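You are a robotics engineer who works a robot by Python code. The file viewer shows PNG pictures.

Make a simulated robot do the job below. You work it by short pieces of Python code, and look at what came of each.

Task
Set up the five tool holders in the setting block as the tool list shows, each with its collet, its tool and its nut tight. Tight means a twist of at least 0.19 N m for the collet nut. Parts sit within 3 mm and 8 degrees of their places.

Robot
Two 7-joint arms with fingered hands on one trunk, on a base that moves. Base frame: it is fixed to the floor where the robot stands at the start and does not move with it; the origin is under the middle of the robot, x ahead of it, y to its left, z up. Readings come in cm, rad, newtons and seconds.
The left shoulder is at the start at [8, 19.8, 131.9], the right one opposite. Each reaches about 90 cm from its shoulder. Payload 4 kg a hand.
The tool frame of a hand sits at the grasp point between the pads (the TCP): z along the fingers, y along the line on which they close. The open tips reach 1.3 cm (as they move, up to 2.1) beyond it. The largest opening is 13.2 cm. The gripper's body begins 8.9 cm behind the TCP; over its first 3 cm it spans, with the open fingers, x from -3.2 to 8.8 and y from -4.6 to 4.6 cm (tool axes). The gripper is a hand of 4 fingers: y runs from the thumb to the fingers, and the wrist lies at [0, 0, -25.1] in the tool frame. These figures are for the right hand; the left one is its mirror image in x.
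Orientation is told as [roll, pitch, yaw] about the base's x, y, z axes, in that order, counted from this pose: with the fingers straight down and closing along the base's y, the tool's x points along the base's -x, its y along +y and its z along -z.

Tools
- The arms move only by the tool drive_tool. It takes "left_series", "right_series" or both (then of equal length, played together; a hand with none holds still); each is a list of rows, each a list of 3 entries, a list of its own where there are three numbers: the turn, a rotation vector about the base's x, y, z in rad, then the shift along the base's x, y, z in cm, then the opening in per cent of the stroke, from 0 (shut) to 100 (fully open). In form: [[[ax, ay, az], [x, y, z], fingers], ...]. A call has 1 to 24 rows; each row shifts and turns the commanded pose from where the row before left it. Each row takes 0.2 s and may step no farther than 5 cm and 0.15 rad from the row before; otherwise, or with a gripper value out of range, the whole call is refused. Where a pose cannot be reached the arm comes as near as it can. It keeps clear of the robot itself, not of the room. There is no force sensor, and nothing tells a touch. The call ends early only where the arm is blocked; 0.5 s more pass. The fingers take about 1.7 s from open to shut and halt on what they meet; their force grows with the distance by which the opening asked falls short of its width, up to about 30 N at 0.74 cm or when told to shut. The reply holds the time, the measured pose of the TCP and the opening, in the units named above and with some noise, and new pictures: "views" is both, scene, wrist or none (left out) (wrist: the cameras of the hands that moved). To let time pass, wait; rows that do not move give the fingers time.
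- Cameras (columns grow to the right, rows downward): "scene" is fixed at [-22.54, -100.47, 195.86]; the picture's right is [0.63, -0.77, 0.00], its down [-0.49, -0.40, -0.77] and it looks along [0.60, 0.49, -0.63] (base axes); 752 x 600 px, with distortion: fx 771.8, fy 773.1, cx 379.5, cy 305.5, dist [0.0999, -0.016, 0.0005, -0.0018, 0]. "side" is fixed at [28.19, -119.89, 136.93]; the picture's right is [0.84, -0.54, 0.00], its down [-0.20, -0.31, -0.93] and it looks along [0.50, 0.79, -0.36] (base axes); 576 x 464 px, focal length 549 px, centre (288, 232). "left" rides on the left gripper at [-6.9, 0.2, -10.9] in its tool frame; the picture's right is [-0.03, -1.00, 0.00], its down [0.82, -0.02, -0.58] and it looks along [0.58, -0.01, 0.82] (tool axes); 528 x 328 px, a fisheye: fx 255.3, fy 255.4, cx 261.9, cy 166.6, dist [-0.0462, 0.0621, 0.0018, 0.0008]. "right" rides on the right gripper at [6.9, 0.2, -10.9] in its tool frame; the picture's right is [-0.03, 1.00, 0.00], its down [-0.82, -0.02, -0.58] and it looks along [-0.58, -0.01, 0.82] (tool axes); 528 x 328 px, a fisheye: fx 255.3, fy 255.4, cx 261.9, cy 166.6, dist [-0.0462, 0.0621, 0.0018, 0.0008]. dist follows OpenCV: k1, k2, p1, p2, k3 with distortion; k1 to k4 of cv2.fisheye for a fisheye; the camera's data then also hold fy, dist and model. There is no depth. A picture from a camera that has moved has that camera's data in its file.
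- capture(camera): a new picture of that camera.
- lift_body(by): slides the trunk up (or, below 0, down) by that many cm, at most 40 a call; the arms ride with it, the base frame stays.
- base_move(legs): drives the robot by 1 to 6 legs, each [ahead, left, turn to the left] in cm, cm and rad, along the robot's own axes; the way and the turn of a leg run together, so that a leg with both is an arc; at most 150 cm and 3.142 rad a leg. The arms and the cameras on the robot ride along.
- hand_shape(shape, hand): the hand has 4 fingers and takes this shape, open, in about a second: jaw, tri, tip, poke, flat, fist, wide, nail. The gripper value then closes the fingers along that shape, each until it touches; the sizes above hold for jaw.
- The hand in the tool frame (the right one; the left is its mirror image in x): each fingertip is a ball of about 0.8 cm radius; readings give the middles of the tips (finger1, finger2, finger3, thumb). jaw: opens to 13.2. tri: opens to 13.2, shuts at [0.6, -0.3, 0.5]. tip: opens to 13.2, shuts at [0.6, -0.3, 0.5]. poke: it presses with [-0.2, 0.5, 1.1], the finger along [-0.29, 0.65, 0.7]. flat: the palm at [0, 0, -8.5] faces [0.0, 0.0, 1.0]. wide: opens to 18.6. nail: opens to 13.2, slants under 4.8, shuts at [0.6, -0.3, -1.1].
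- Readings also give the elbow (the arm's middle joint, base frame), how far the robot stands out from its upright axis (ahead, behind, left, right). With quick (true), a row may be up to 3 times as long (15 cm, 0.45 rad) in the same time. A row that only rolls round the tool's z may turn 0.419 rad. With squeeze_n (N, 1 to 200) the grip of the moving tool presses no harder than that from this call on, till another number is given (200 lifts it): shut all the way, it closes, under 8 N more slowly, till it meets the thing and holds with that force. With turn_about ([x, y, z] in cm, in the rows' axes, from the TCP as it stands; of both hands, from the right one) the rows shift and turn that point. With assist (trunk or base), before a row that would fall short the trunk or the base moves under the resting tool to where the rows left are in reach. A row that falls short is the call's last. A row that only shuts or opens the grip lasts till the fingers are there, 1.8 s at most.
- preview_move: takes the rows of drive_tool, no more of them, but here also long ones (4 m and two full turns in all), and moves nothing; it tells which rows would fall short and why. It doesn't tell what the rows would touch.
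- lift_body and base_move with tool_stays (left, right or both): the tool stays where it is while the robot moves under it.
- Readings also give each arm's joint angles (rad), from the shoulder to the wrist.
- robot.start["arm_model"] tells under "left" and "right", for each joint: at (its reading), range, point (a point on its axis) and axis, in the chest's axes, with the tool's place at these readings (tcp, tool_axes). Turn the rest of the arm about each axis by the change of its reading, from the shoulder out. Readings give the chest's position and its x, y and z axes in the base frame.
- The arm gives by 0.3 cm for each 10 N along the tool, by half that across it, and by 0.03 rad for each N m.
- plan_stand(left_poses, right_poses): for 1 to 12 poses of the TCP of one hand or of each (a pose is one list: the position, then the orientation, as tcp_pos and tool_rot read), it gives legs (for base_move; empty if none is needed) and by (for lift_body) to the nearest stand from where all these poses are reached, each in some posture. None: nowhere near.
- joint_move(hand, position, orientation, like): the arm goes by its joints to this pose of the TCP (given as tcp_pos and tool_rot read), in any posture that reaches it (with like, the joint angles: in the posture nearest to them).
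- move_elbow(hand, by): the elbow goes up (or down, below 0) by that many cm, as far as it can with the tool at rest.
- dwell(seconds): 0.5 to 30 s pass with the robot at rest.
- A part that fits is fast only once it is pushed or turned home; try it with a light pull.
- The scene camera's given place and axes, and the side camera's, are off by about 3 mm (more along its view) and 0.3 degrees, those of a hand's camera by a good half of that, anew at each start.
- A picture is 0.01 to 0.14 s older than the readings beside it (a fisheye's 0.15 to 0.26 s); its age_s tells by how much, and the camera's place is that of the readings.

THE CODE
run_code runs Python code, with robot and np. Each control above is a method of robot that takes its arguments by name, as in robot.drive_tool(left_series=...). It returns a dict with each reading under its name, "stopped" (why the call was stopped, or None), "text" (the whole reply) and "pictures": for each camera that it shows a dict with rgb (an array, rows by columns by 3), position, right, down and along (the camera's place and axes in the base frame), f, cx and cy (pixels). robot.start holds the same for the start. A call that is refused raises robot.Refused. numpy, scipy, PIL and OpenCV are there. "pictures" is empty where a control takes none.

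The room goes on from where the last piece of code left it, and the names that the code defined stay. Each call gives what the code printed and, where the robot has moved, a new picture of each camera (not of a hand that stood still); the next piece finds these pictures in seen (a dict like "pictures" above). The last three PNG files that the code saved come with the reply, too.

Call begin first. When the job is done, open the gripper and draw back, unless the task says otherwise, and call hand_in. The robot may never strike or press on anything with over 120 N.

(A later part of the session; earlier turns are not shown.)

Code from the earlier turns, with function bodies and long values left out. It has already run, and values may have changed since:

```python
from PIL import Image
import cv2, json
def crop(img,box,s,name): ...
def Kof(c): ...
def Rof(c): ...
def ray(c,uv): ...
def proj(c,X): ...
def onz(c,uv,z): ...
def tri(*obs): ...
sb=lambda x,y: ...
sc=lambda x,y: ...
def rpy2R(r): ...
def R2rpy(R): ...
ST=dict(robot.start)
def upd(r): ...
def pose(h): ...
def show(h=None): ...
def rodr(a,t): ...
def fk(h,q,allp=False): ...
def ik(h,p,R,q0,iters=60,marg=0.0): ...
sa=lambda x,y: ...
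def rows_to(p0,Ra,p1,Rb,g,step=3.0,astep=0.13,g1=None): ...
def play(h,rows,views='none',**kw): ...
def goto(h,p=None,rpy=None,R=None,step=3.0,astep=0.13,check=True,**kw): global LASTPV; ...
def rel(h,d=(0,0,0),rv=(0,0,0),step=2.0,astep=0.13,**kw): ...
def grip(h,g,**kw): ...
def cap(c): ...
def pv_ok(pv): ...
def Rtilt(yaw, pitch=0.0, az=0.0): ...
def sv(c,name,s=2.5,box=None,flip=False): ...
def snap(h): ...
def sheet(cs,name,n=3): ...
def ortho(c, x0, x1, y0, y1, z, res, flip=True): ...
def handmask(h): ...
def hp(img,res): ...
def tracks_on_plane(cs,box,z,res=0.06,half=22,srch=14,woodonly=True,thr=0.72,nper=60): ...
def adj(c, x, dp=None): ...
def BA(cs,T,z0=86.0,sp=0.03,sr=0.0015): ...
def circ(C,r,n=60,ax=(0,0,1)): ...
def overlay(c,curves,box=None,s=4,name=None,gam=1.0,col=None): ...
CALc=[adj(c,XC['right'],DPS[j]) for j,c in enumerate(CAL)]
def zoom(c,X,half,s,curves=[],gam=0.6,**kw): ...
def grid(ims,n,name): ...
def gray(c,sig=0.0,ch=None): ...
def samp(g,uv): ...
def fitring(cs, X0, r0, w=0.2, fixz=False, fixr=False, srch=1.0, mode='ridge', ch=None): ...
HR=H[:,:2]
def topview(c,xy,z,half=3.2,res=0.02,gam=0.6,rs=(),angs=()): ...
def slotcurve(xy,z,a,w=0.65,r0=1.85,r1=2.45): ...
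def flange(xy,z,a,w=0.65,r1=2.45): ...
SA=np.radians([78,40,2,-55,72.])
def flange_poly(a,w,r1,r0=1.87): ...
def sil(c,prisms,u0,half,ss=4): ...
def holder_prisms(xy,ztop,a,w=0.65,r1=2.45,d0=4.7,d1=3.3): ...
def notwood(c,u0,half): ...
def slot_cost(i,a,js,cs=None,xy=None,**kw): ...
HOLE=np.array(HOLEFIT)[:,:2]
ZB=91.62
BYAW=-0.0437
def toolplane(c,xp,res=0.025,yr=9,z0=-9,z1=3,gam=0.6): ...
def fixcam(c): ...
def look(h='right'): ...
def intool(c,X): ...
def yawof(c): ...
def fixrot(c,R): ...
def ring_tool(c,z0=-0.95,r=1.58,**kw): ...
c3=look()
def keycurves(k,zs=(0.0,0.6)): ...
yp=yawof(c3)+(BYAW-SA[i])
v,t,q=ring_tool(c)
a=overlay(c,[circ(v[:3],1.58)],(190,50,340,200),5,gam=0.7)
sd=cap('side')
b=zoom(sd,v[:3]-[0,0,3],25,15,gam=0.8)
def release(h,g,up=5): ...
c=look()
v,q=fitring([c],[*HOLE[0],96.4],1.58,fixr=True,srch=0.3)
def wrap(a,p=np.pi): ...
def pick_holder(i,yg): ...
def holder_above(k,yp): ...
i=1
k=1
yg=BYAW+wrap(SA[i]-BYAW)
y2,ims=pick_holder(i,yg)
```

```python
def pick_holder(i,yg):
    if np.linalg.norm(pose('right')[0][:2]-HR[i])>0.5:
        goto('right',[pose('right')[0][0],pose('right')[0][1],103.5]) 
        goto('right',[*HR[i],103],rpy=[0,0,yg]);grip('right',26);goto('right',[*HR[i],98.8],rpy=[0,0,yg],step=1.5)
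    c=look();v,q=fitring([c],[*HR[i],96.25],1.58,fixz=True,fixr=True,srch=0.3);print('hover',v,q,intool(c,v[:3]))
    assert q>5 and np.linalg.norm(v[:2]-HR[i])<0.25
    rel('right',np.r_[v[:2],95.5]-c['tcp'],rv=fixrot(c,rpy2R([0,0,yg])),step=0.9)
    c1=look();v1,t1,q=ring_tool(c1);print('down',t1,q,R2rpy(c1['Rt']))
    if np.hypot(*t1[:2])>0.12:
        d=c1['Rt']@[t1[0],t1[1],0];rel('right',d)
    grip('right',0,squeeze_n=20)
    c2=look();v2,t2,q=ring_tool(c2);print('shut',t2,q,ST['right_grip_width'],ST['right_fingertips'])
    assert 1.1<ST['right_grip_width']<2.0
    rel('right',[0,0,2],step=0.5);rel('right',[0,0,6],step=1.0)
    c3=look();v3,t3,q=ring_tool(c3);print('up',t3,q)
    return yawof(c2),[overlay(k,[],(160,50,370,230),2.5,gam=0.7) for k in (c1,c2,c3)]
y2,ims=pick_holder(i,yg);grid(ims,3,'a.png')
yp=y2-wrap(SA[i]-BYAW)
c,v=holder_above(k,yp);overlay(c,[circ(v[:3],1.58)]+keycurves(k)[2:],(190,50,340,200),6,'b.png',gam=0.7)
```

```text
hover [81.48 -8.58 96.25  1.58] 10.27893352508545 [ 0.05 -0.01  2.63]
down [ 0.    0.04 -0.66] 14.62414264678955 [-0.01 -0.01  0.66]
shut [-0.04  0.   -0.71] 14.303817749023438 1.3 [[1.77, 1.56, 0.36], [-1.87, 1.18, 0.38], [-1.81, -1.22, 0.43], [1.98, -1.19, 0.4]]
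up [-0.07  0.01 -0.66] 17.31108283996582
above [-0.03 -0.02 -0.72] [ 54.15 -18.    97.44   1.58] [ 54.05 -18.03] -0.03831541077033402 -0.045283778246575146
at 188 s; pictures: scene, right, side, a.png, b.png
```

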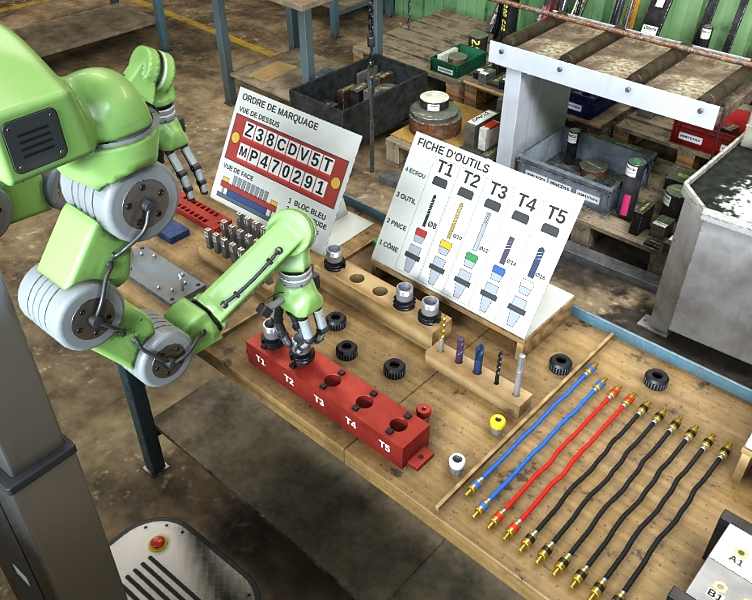

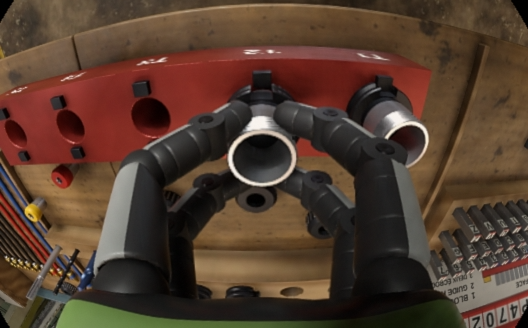

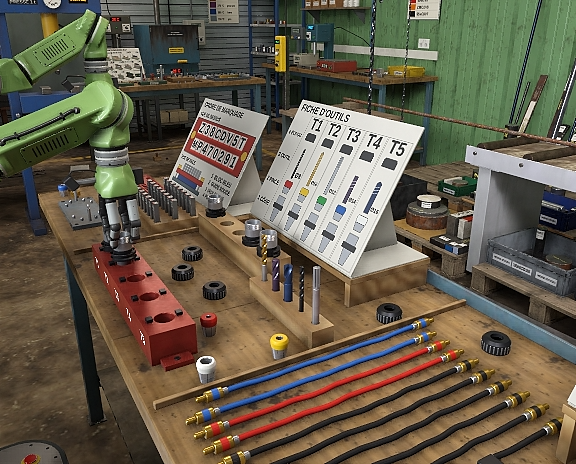

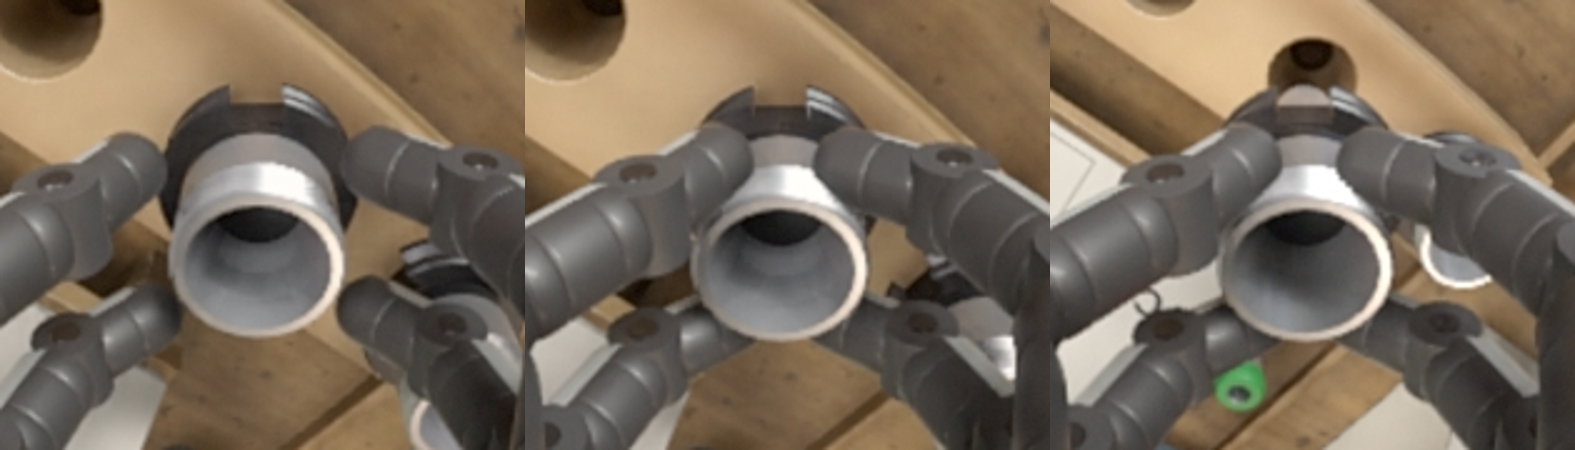

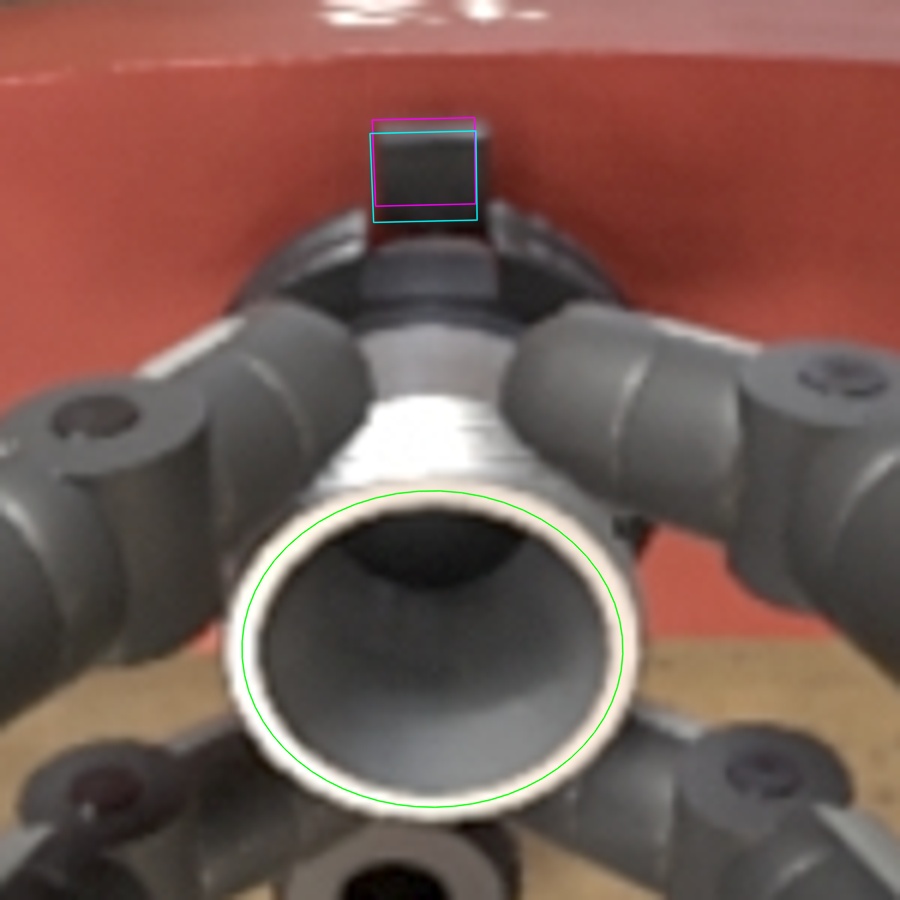

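```python
def seat_holder(k,c,v):
    rel('right',np.r_[HOLE[k]-v[:2],96.6-v[2]],step=0.3)
    c=look();v,t0,q=ring_tool(c);print('seat',t0,v)
    rel('right',[0,0,max(-0.45,96.2-v[2])],step=0.2)
    c=look();v,t,q=ring_tool(c);print('seat',t,v)
    assert v[2]<96.65
    release('right',28,7)
    c=look();v,q=fitring([c],[*HOLE[k],96.4],1.58,fixr=True,srch=0.3);print('T',k+1,v,q)
seat_holder(k,c,v)
i=0;k=2
yg=BYAW+wrap(SA[i]-BYAW);print(yg);y2,ims=pick_holder(i,yg);grid(ims,3,'a.png')
yp=y2-wrap(SA[i]-BYAW)
c,v=holder_above(k,yp);overlay(c,[circ(v[:3],1.58)]+keycurves(k)[2:],(190,50,340,200),6,'b.png',gam=0.7)
```

```text
seat [-0.03 -0.03 -0.72] [ 54.13 -17.94  96.54   1.58]
seat [-0.02 -0.03 -0.73] [ 54.11 -18.06  96.46   1.58]
T 2 [ 54.12 -17.97  96.35   1.58] 16.95855712890625
1.524564471226599
hover [81.77 -1.6  96.25  1.58] 9.428661346435547 [0.02 0.25 2.54]
down [ 0.08 -0.14 -0.74] 17.421876907348633 [ 0.   -0.    1.53]
shut [-0.01  0.   -0.83] 17.214345932006836 1.37 [[1.86, 1.4, 0.43], [-1.8, 1.21, 0.37], [-1.76, -1.23, 0.31], [2.06, -1.24, 0.38]]
up [-0.04  0.03 -0.81] 17.60325050354004
above [-0.03  0.02 -0.79] [ 53.72 -26.39  97.58   1.58] [ 53.68 -26.43] -0.03877048753152134 -0.03878052052898395
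at 224 s; pictures: scene, right, side, a.png, b.png
```

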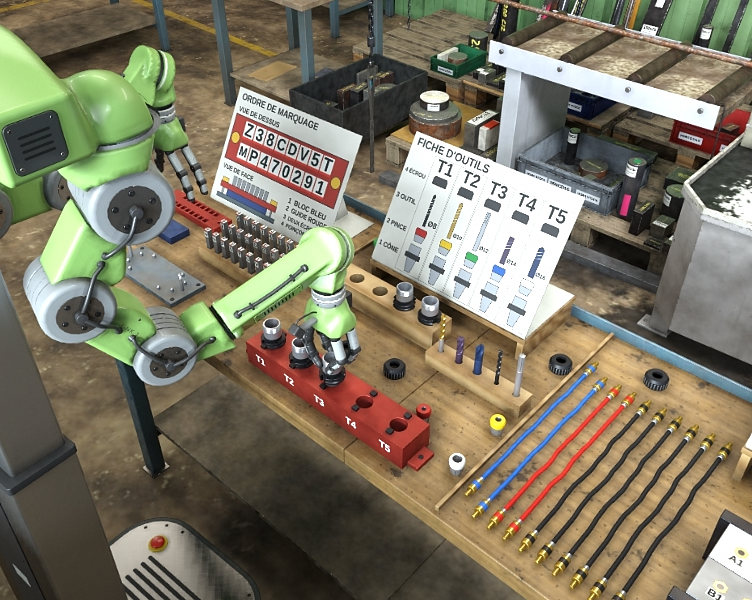

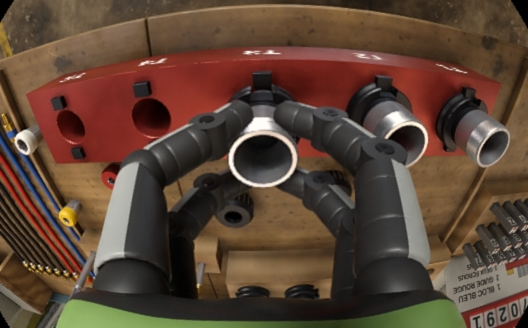

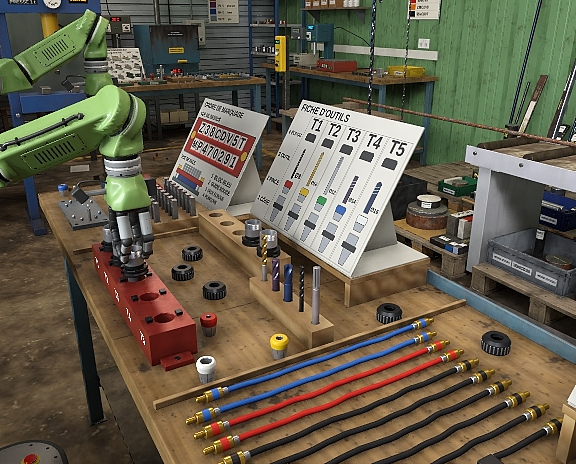

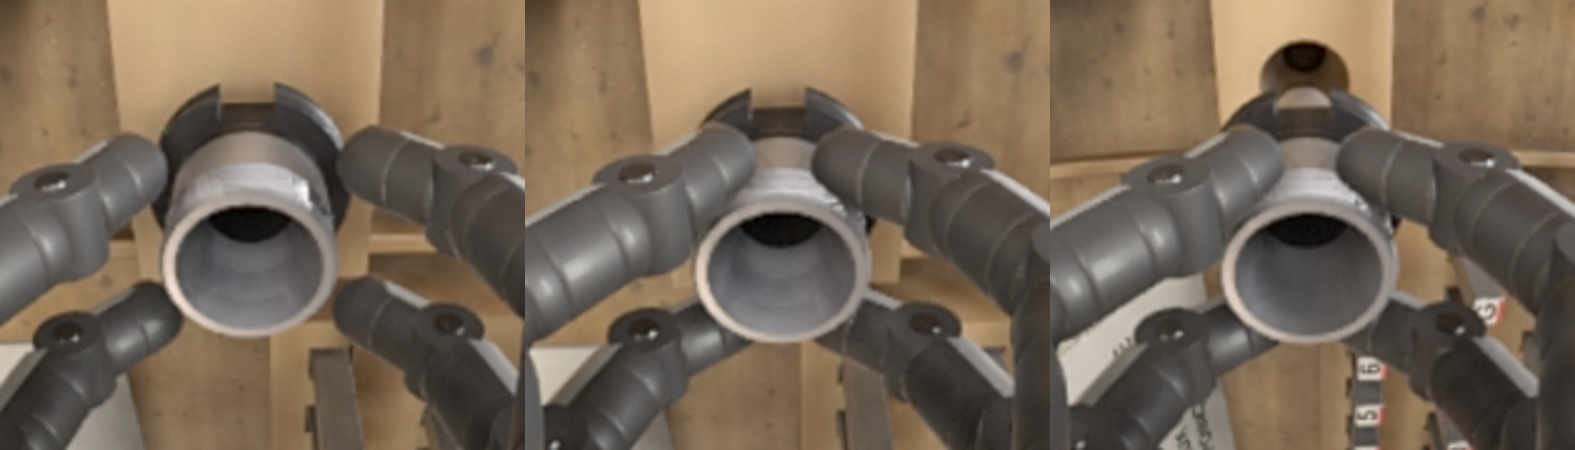

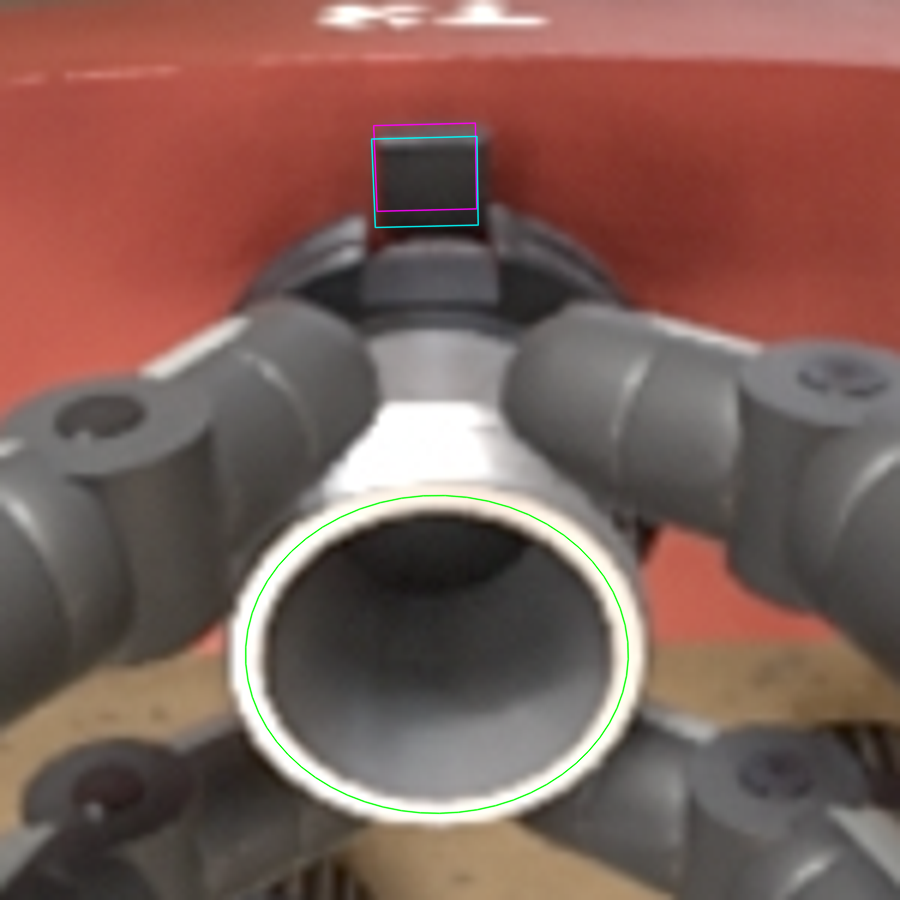

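```python
seat_holder(k,c,v)
i=3;k=3
yg=BYAW+wrap(SA[i]-BYAW);print(yg);y2,ims=pick_holder(i,yg);grid(ims,3,'a.png')
yp=y2-wrap(SA[i]-BYAW)
c,v=holder_above(k,yp);overlay(c,[circ(v[:3],1.58)]+keycurves(k)[2:],(190,50,340,200),6,'b.png',gam=0.7)
```

```text
seat [-0.02  0.01 -0.8 ] [ 53.73 -26.42  96.62   1.58]
seat [-0.04  0.02 -0.79] [ 53.75 -26.4   96.46   1.58]
T 3 [ 53.63 -26.35  96.43   1.58] 17.250015258789062
-0.9996813103727219
hover [ 80.98 -22.63  96.25   1.58] 10.895445823669434 [ 0.08 -0.08  2.61]
down [-0.08  0.   -0.69] 17.48250389099121 [-0.  0. -1.]
shut [-0.06 -0.12 -0.84] 16.797330856323242 1.26 [[1.7, 1.2, 0.5], [-1.76, 1.13, 0.39], [-1.84, -1.37, 0.36], [2.06, -1.07, 0.38]]
up [-0.08 -0.1  -0.84] 19.970096588134766
above [-0.1  -0.06 -0.79] [ 53.23 -34.92  97.77   1.58] [ 53.31 -34.81] -0.05410327707704014 -0.046947959616503665
at 256 s; pictures: scene, right, side, a.png, b.png
```

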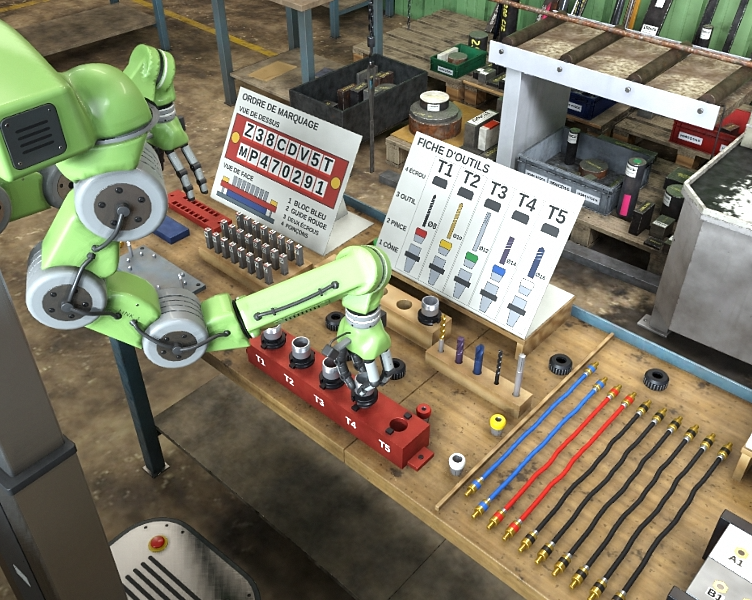

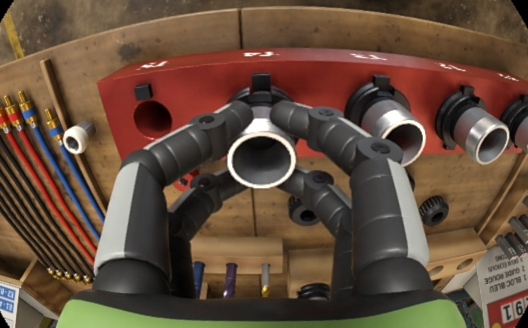

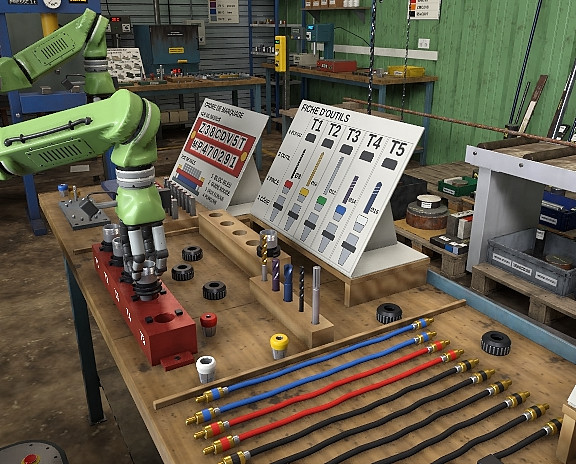

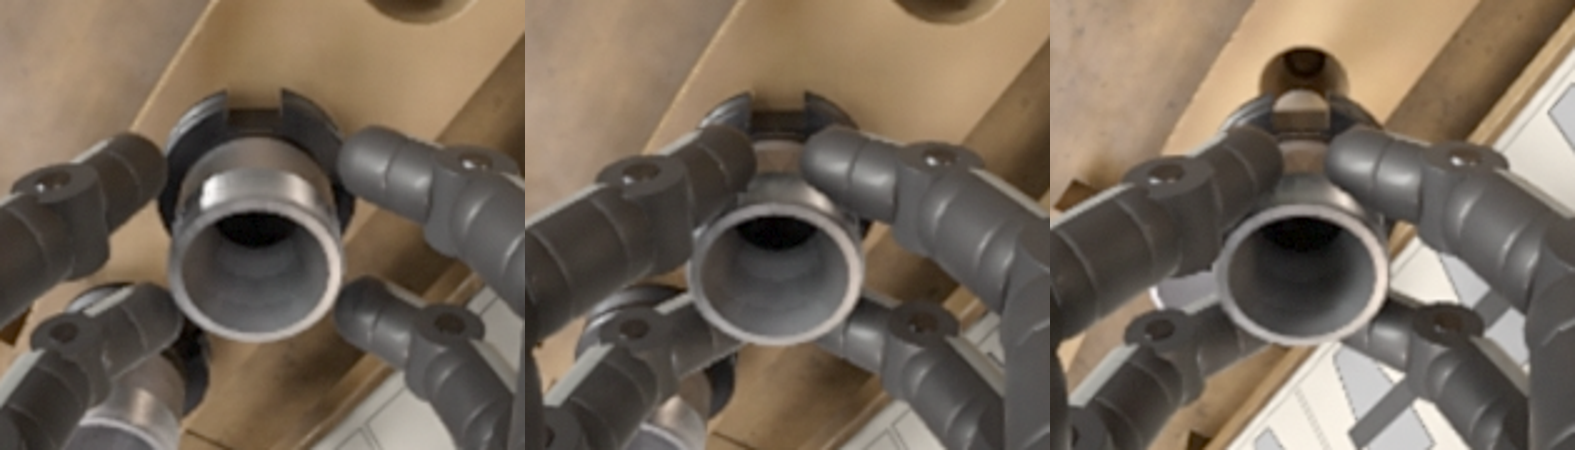

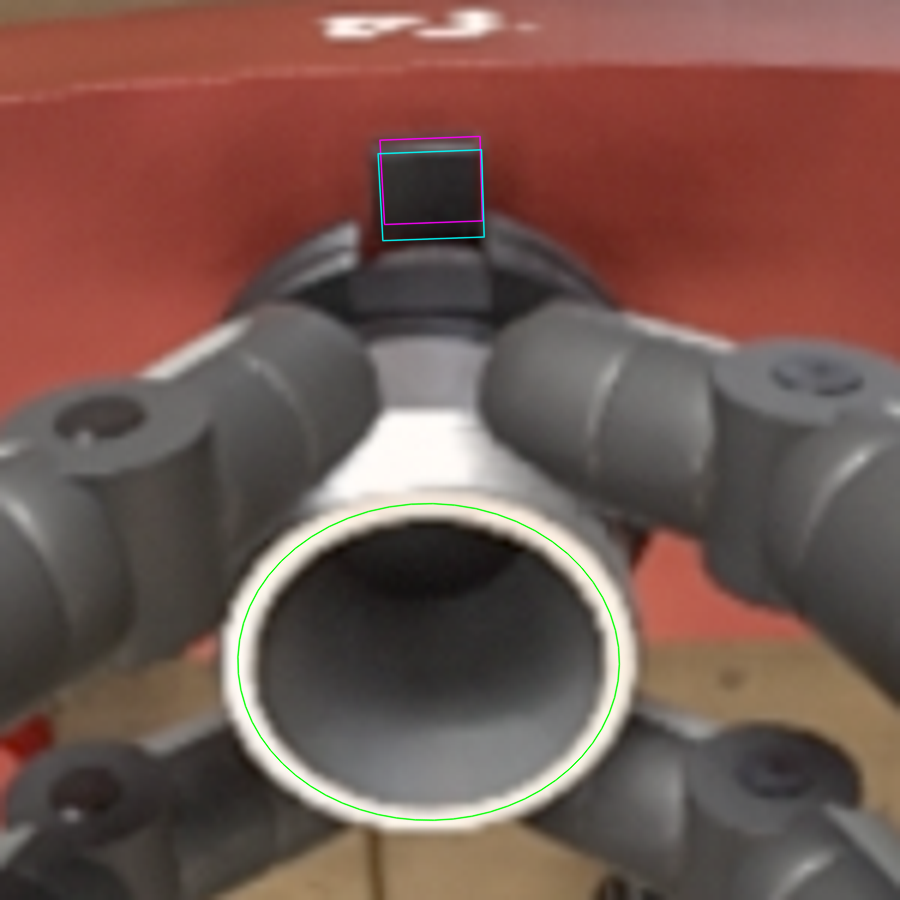

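```python
rel('right',np.r_[HOLE[k]-v[:2],0],rv=[0,0,yp-yawof(c)]);c=look();v,t,q=ring_tool(c);print(v)
seat_holder(k,c,v)
goto('right',[66,-27,103.5])
i=4;k=4
yg=BYAW+wrap(SA[i]-BYAW);print(yg);y2,ims=pick_holder(i,yg);grid(ims,3,'a.png')
yp=y2-wrap(SA[i]-BYAW)
c,v=holder_above(k,yp);overlay(c,[circ(v[:3],1.58)]+keycurves(k)[2:],(190,50,340,200),6,'b.png',gam=0.7)
```

```text
[ 53.43 -34.71  97.44   1.58]
seat [-0.09 -0.05 -0.81] [ 53.36 -34.67  96.67   1.58]
seat [-0.1  -0.08 -0.8 ] [ 53.32 -34.82  96.43   1.58]
T 4 [ 53.38 -34.72  96.51   1.58] 17.34132957458496
1.1793691458297662
hover [ 80.58 -29.55  96.25   1.58] 16.1459903717041 [-0.22  0.14  2.58]
down [-0.02 -0.12 -0.76] 24.756010055541992 [-0.    0.    1.18]
shut [ 0.05 -0.02 -0.88] 26.38060188293457 1.27 [[1.78, 1.49, 0.42], [-1.79, 0.98, 0.46], [-1.74, -1.02, 0.4], [2.04, -1.32, 0.38]]
up [ 0.03 -0.   -0.85] 28.696853637695312
goto err [-0.15 -0.32  0.15]
goto err [ 0.03  0.3  -0.14]
above [ 0.02  0.01 -0.85] [ 53.02 -43.28  97.65   1.58] [ 52.94 -43.2 ] -0.05120113091632118 -0.04714513435299361
at 291 s; pictures: scene, right, side, a.png, b.png
```

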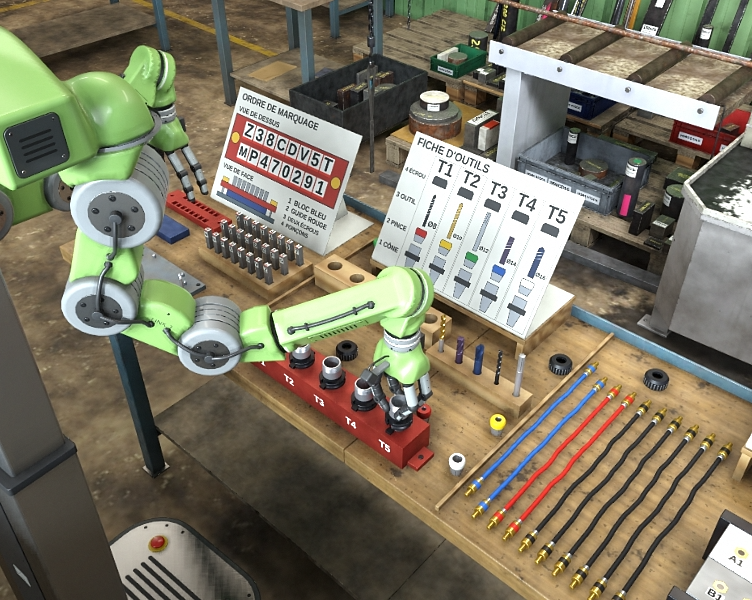

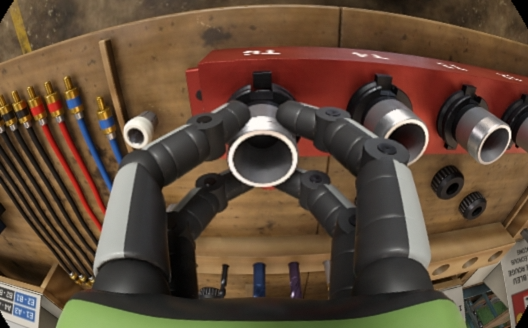

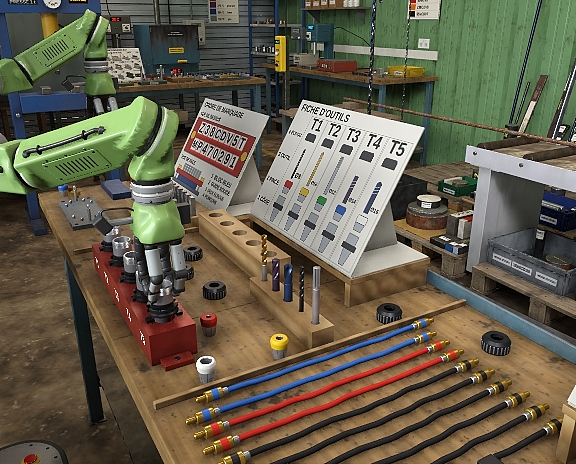

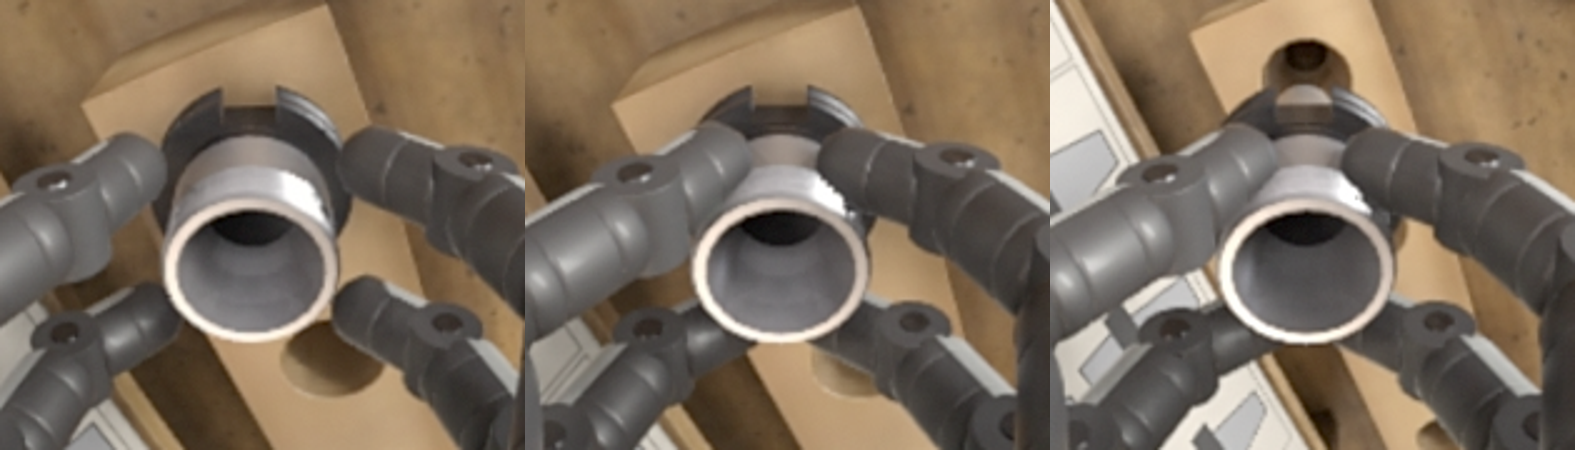

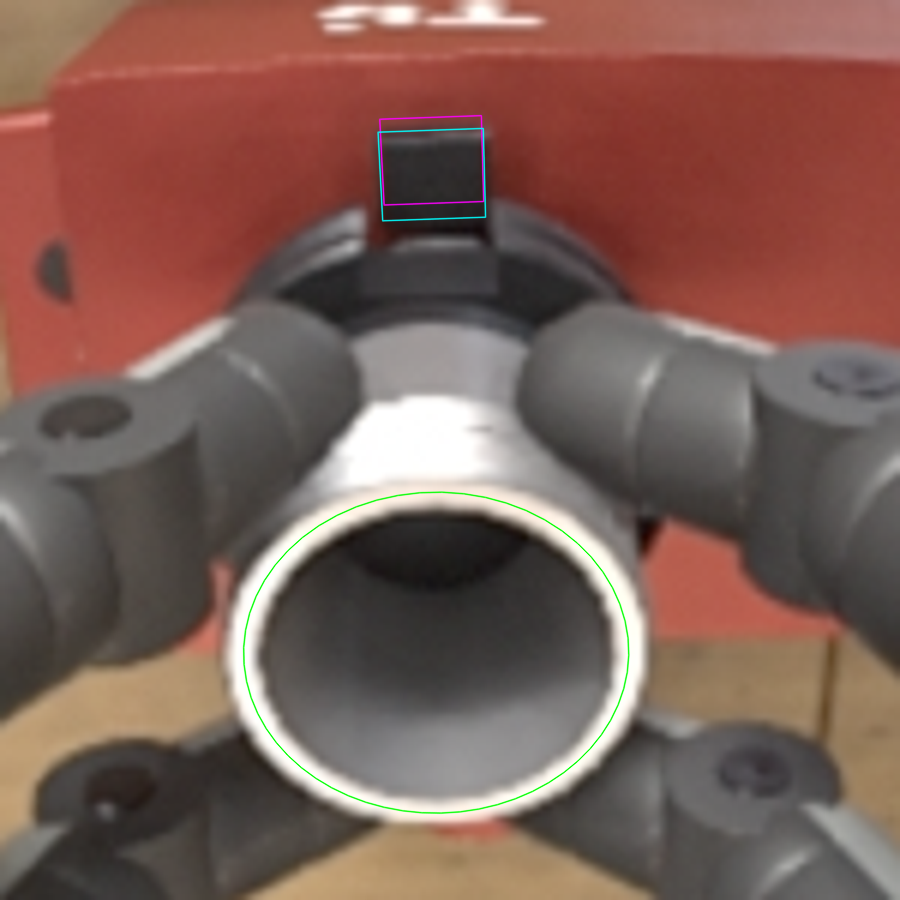

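```python
seat_holder(k,c,v)
COL={'red':np.array([60.5,-43.3]),'yellow':np.array([67.3,-55.3]),'white':np.array([55.0,-54.7])}
def visible(c,X,marg=14):
    u=proj(c,X);m=cv2.erode(handmask('right'),np.ones((marg,marg),np.uint8),borderValue=0)
    return 0<=u[0]<528 and 0<=u[1]<328 and m[int(u[1]),int(u[0])]>0
def bestviews(X,n=5,cs=None):
    cs=cs or CALc
    js=[j for j,c in enumerate(cs) if visible(c,X)];js.sort(key=lambda j:np.linalg.norm(cs[j]['position']-X));return js[:n]
ims=[]
for nm in COL:
    js=bestviews(np.r_[COL[nm],89.]);print(nm,js)
    ims+=[zoom(CALc[j],[*COL[nm],88],26,6,[circ([*COL[nm],89.4],1.2),circ([*COL[nm],88.5],1.55),circ([*COL[nm],86.06],1.05)],gam=0.8) for j in js]
grid(ims,5,'a.png')
sd=cap('side');grid([zoom(sd,[*COL[nm],88],22,12,gam=0.8) for nm in COL],3,'b.png')
```

```text
seat [ 0.05  0.   -0.88] [ 52.9  -43.2   97.07   1.58]
seat [ 0.07 -0.   -0.91] [ 52.93 -43.21  96.42   1.58]
T 5 [ 52.92 -43.18  96.48   1.58] 17.602943420410156
red [11, 10, 16, 6, 8]
yellow [28, 10, 9, 11, 26]
white [10, 11, 16, 6, 12]
at 300 s; pictures: scene, right, side, a.png, b.png
```

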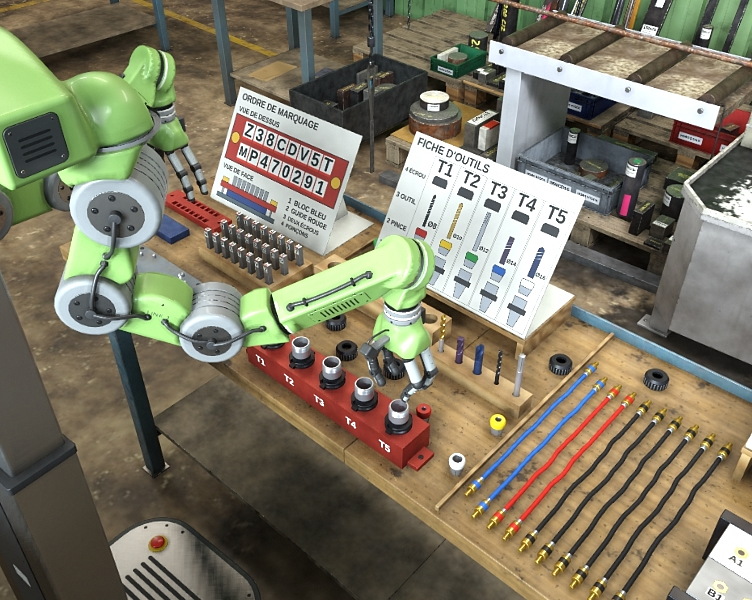

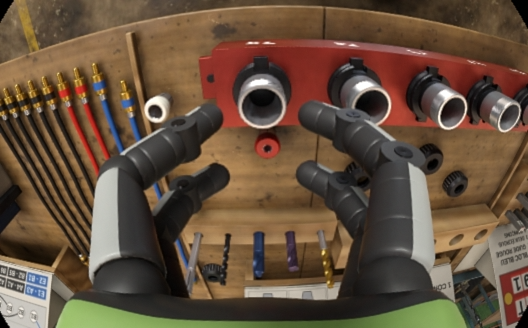

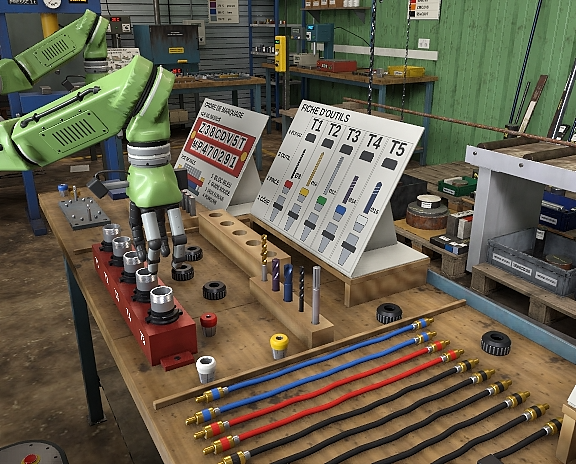

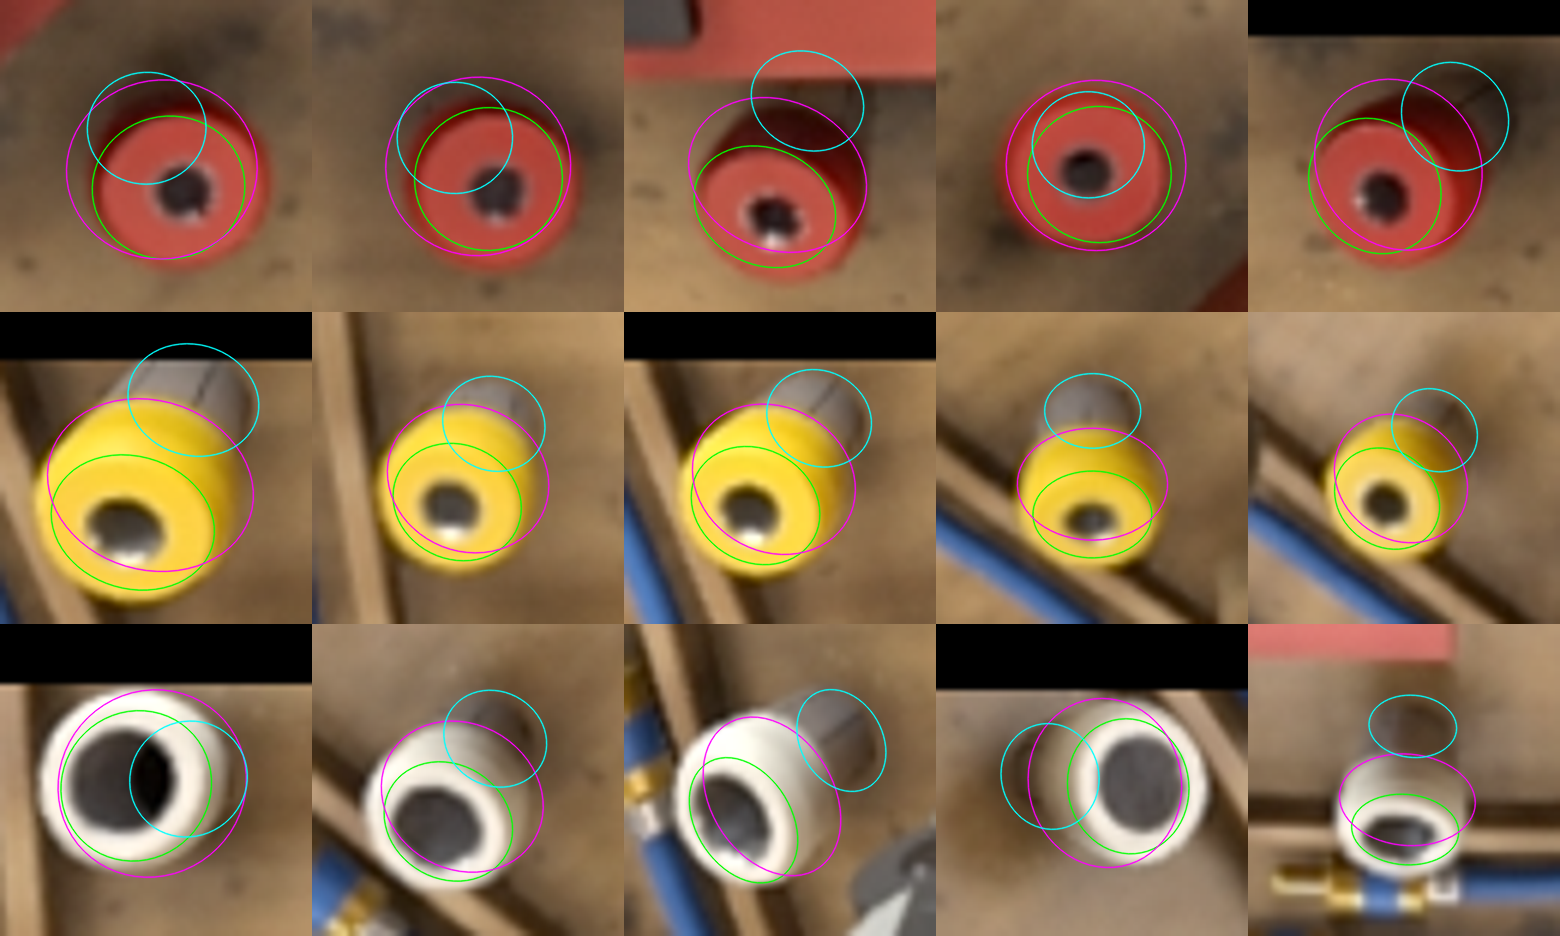

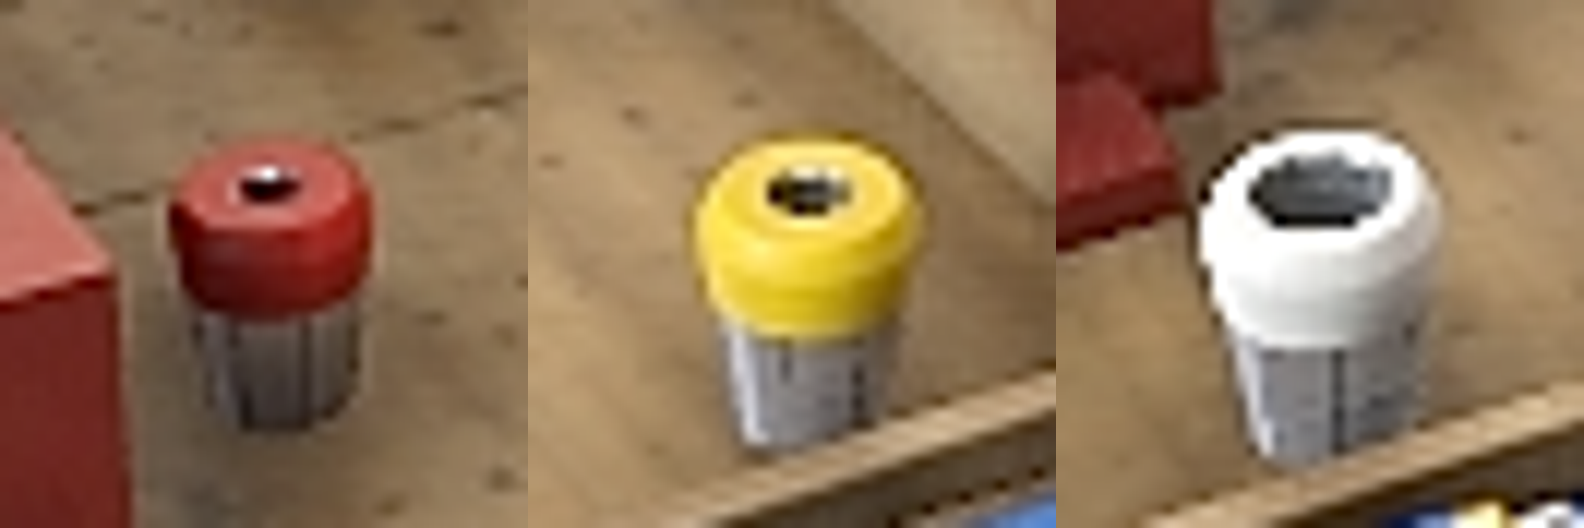

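```python
RH={'red':0.45,'yellow':0.55,'green':0.65,'blue':0.75,'white':0.85}
CH={'red':[1,-0.5,-0.5],'yellow':[0.5,0.5,-1],'green':[-0.5,1,-0.5],'blue':[-0.6,-0.2,0.8],'white':[.33,.33,.33]}
for nm in list(COL):
    js=bestviews(np.r_[COL[nm],89.]);v,q=fitring([CALc[j] for j in js],[*COL[nm],89.45],RH[nm],w=0.12,mode='out',srch=0.45,ch=CH[nm]);print(nm,v,q);COL[nm]=v[:2]
nm='red'
goto('right',[*COL[nm],103],rpy=[0,0,BYAW]);grip('right',24)
goto('right',[*COL[nm],92.5],rpy=[0,0,BYAW],step=1.5)
c=look();v,q=fitring([c],[*COL[nm],89.45],RH[nm],w=0.12,mode='out',srch=0.3,ch=CH[nm],fixz=True);print(v,q,intool(c,v[:3]))
overlay(c,[circ(v[:3],v[3]),circ(v[:3],1.22),circ(v[:3]-[0,0,.5],1.5)],(160,40,370,220),5,'a.png',gam=0.7);show('right')
```

```text
red [ 60.69 -43.17  89.49   0.48] 18.404735565185547
yellow [ 67.34 -55.37  89.56   0.59] 21.221284866333008
white [ 54.88 -54.9   89.43   0.84] 29.15114402770996
[ 61.08 -43.15  89.45   0.52] 1.2263535261154175 [-0.29 -0.09  3.17]
right [60.75, -43.02, 92.61] [-0.002, -0.003, -0.042] w 3.3 q [0.641, -0.028, 0.75, 1.047, 2.365, 2.203, 0.195] elb [35.87, -24.56, 115.04]
t 304.1 base [17.12, 2.94, -0.001] chest [17.44, 2.94, 142.24] trunk [-83.2, 0.8]
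at 304 s; pictures: scene, right, side, a.png
```

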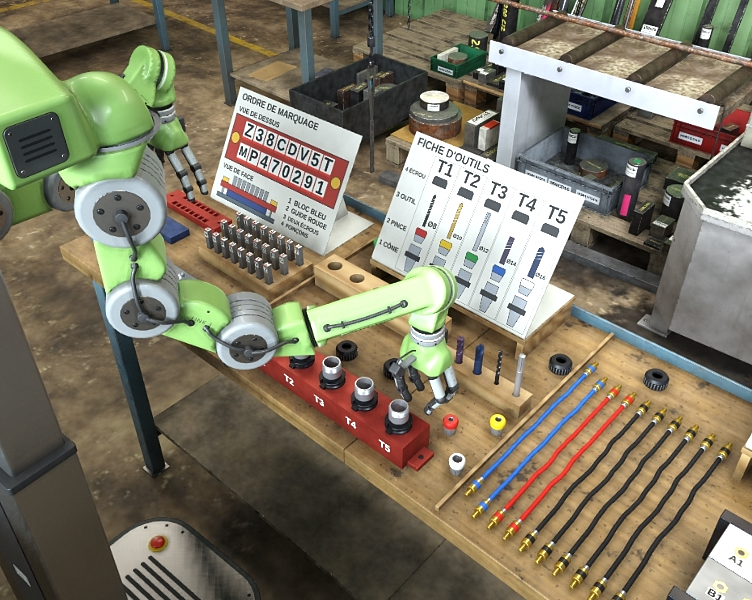

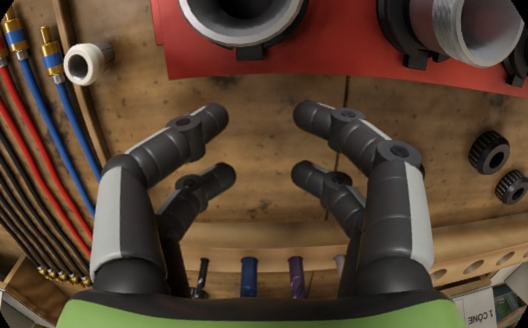

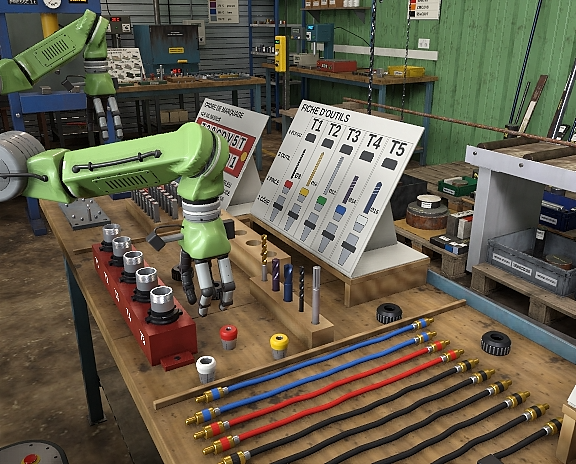

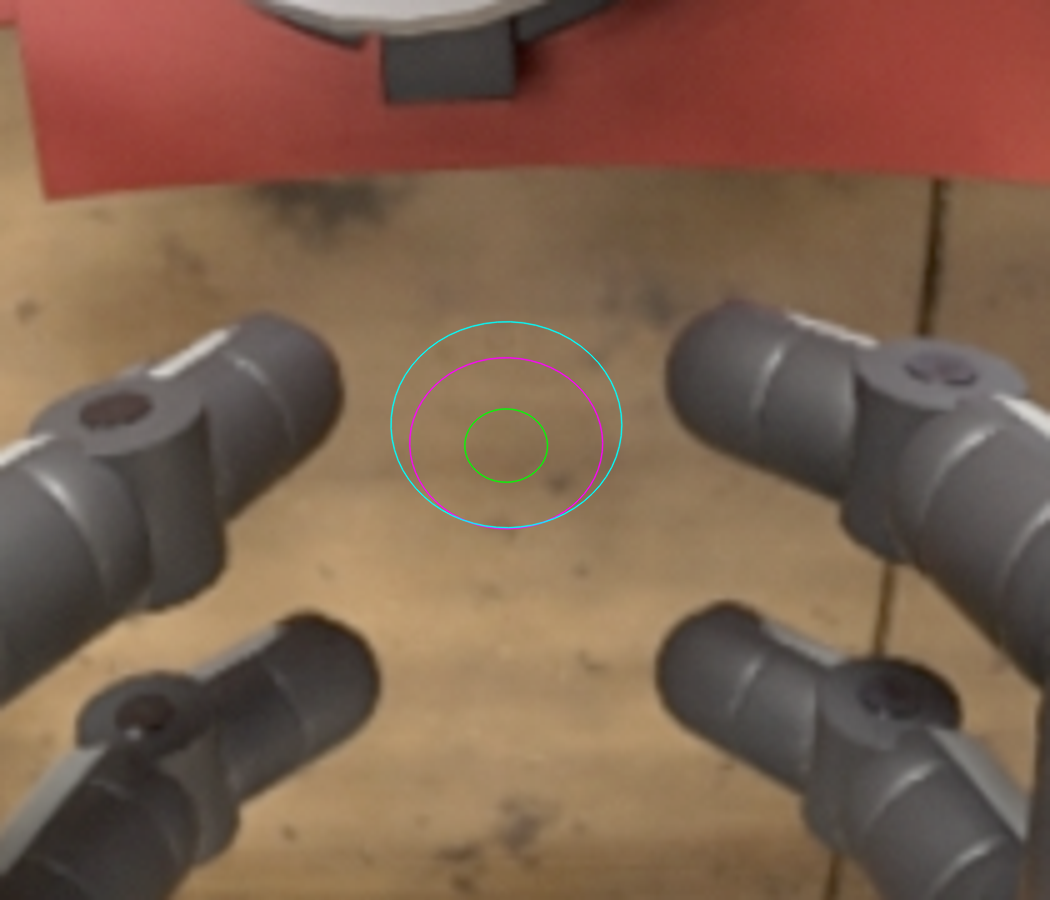

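```python
print(tri((seen['scene'],(451,419.5)),(seen['side'],(228,329.5))))
X,_=tri((seen['scene'],(451,419.5)),(seen['side'],(228,329.5)))
COL['red']=X[:2]+[0.5,0.45]
goto('right',[61,-44,98],step=1.5);goto('right',[*COL['red'],97],step=1.5)
c=look();v,q=fitring([c],[*COL[nm],89.48],RH[nm],w=0.12,mode='out',srch=0.75,ch=CH[nm],fixz=True);print(v,q,intool(c,v[:3]))
overlay(c,[circ(v[:3],v[3]),circ(v[:3],1.22),circ(v[:3]-[0,0,.5],1.5)],(160,20,370,200),5,'a.png',gam=0.7);show('right')
```

```text
(array([ 61.22, -49.18,  89.34]), [1.6, 1.8])
[ 61.77 -48.72  89.48   0.51] 24.870203018188477 [0.05 0.07 7.45]
right [61.81, -48.85, 96.92] [-0.002, -0.001, -0.042] w 3.3 q [0.719, 0.145, 0.766, 0.909, 2.313, 2.286, 0.063] elb [38.5, -28.71, 118.13]
t 307.2 base [17.12, 2.94, -0.001] chest [17.46, 2.89, 142.24] trunk [-83.2, 0.8]
at 307 s; pictures: scene, right, side, a.png
```

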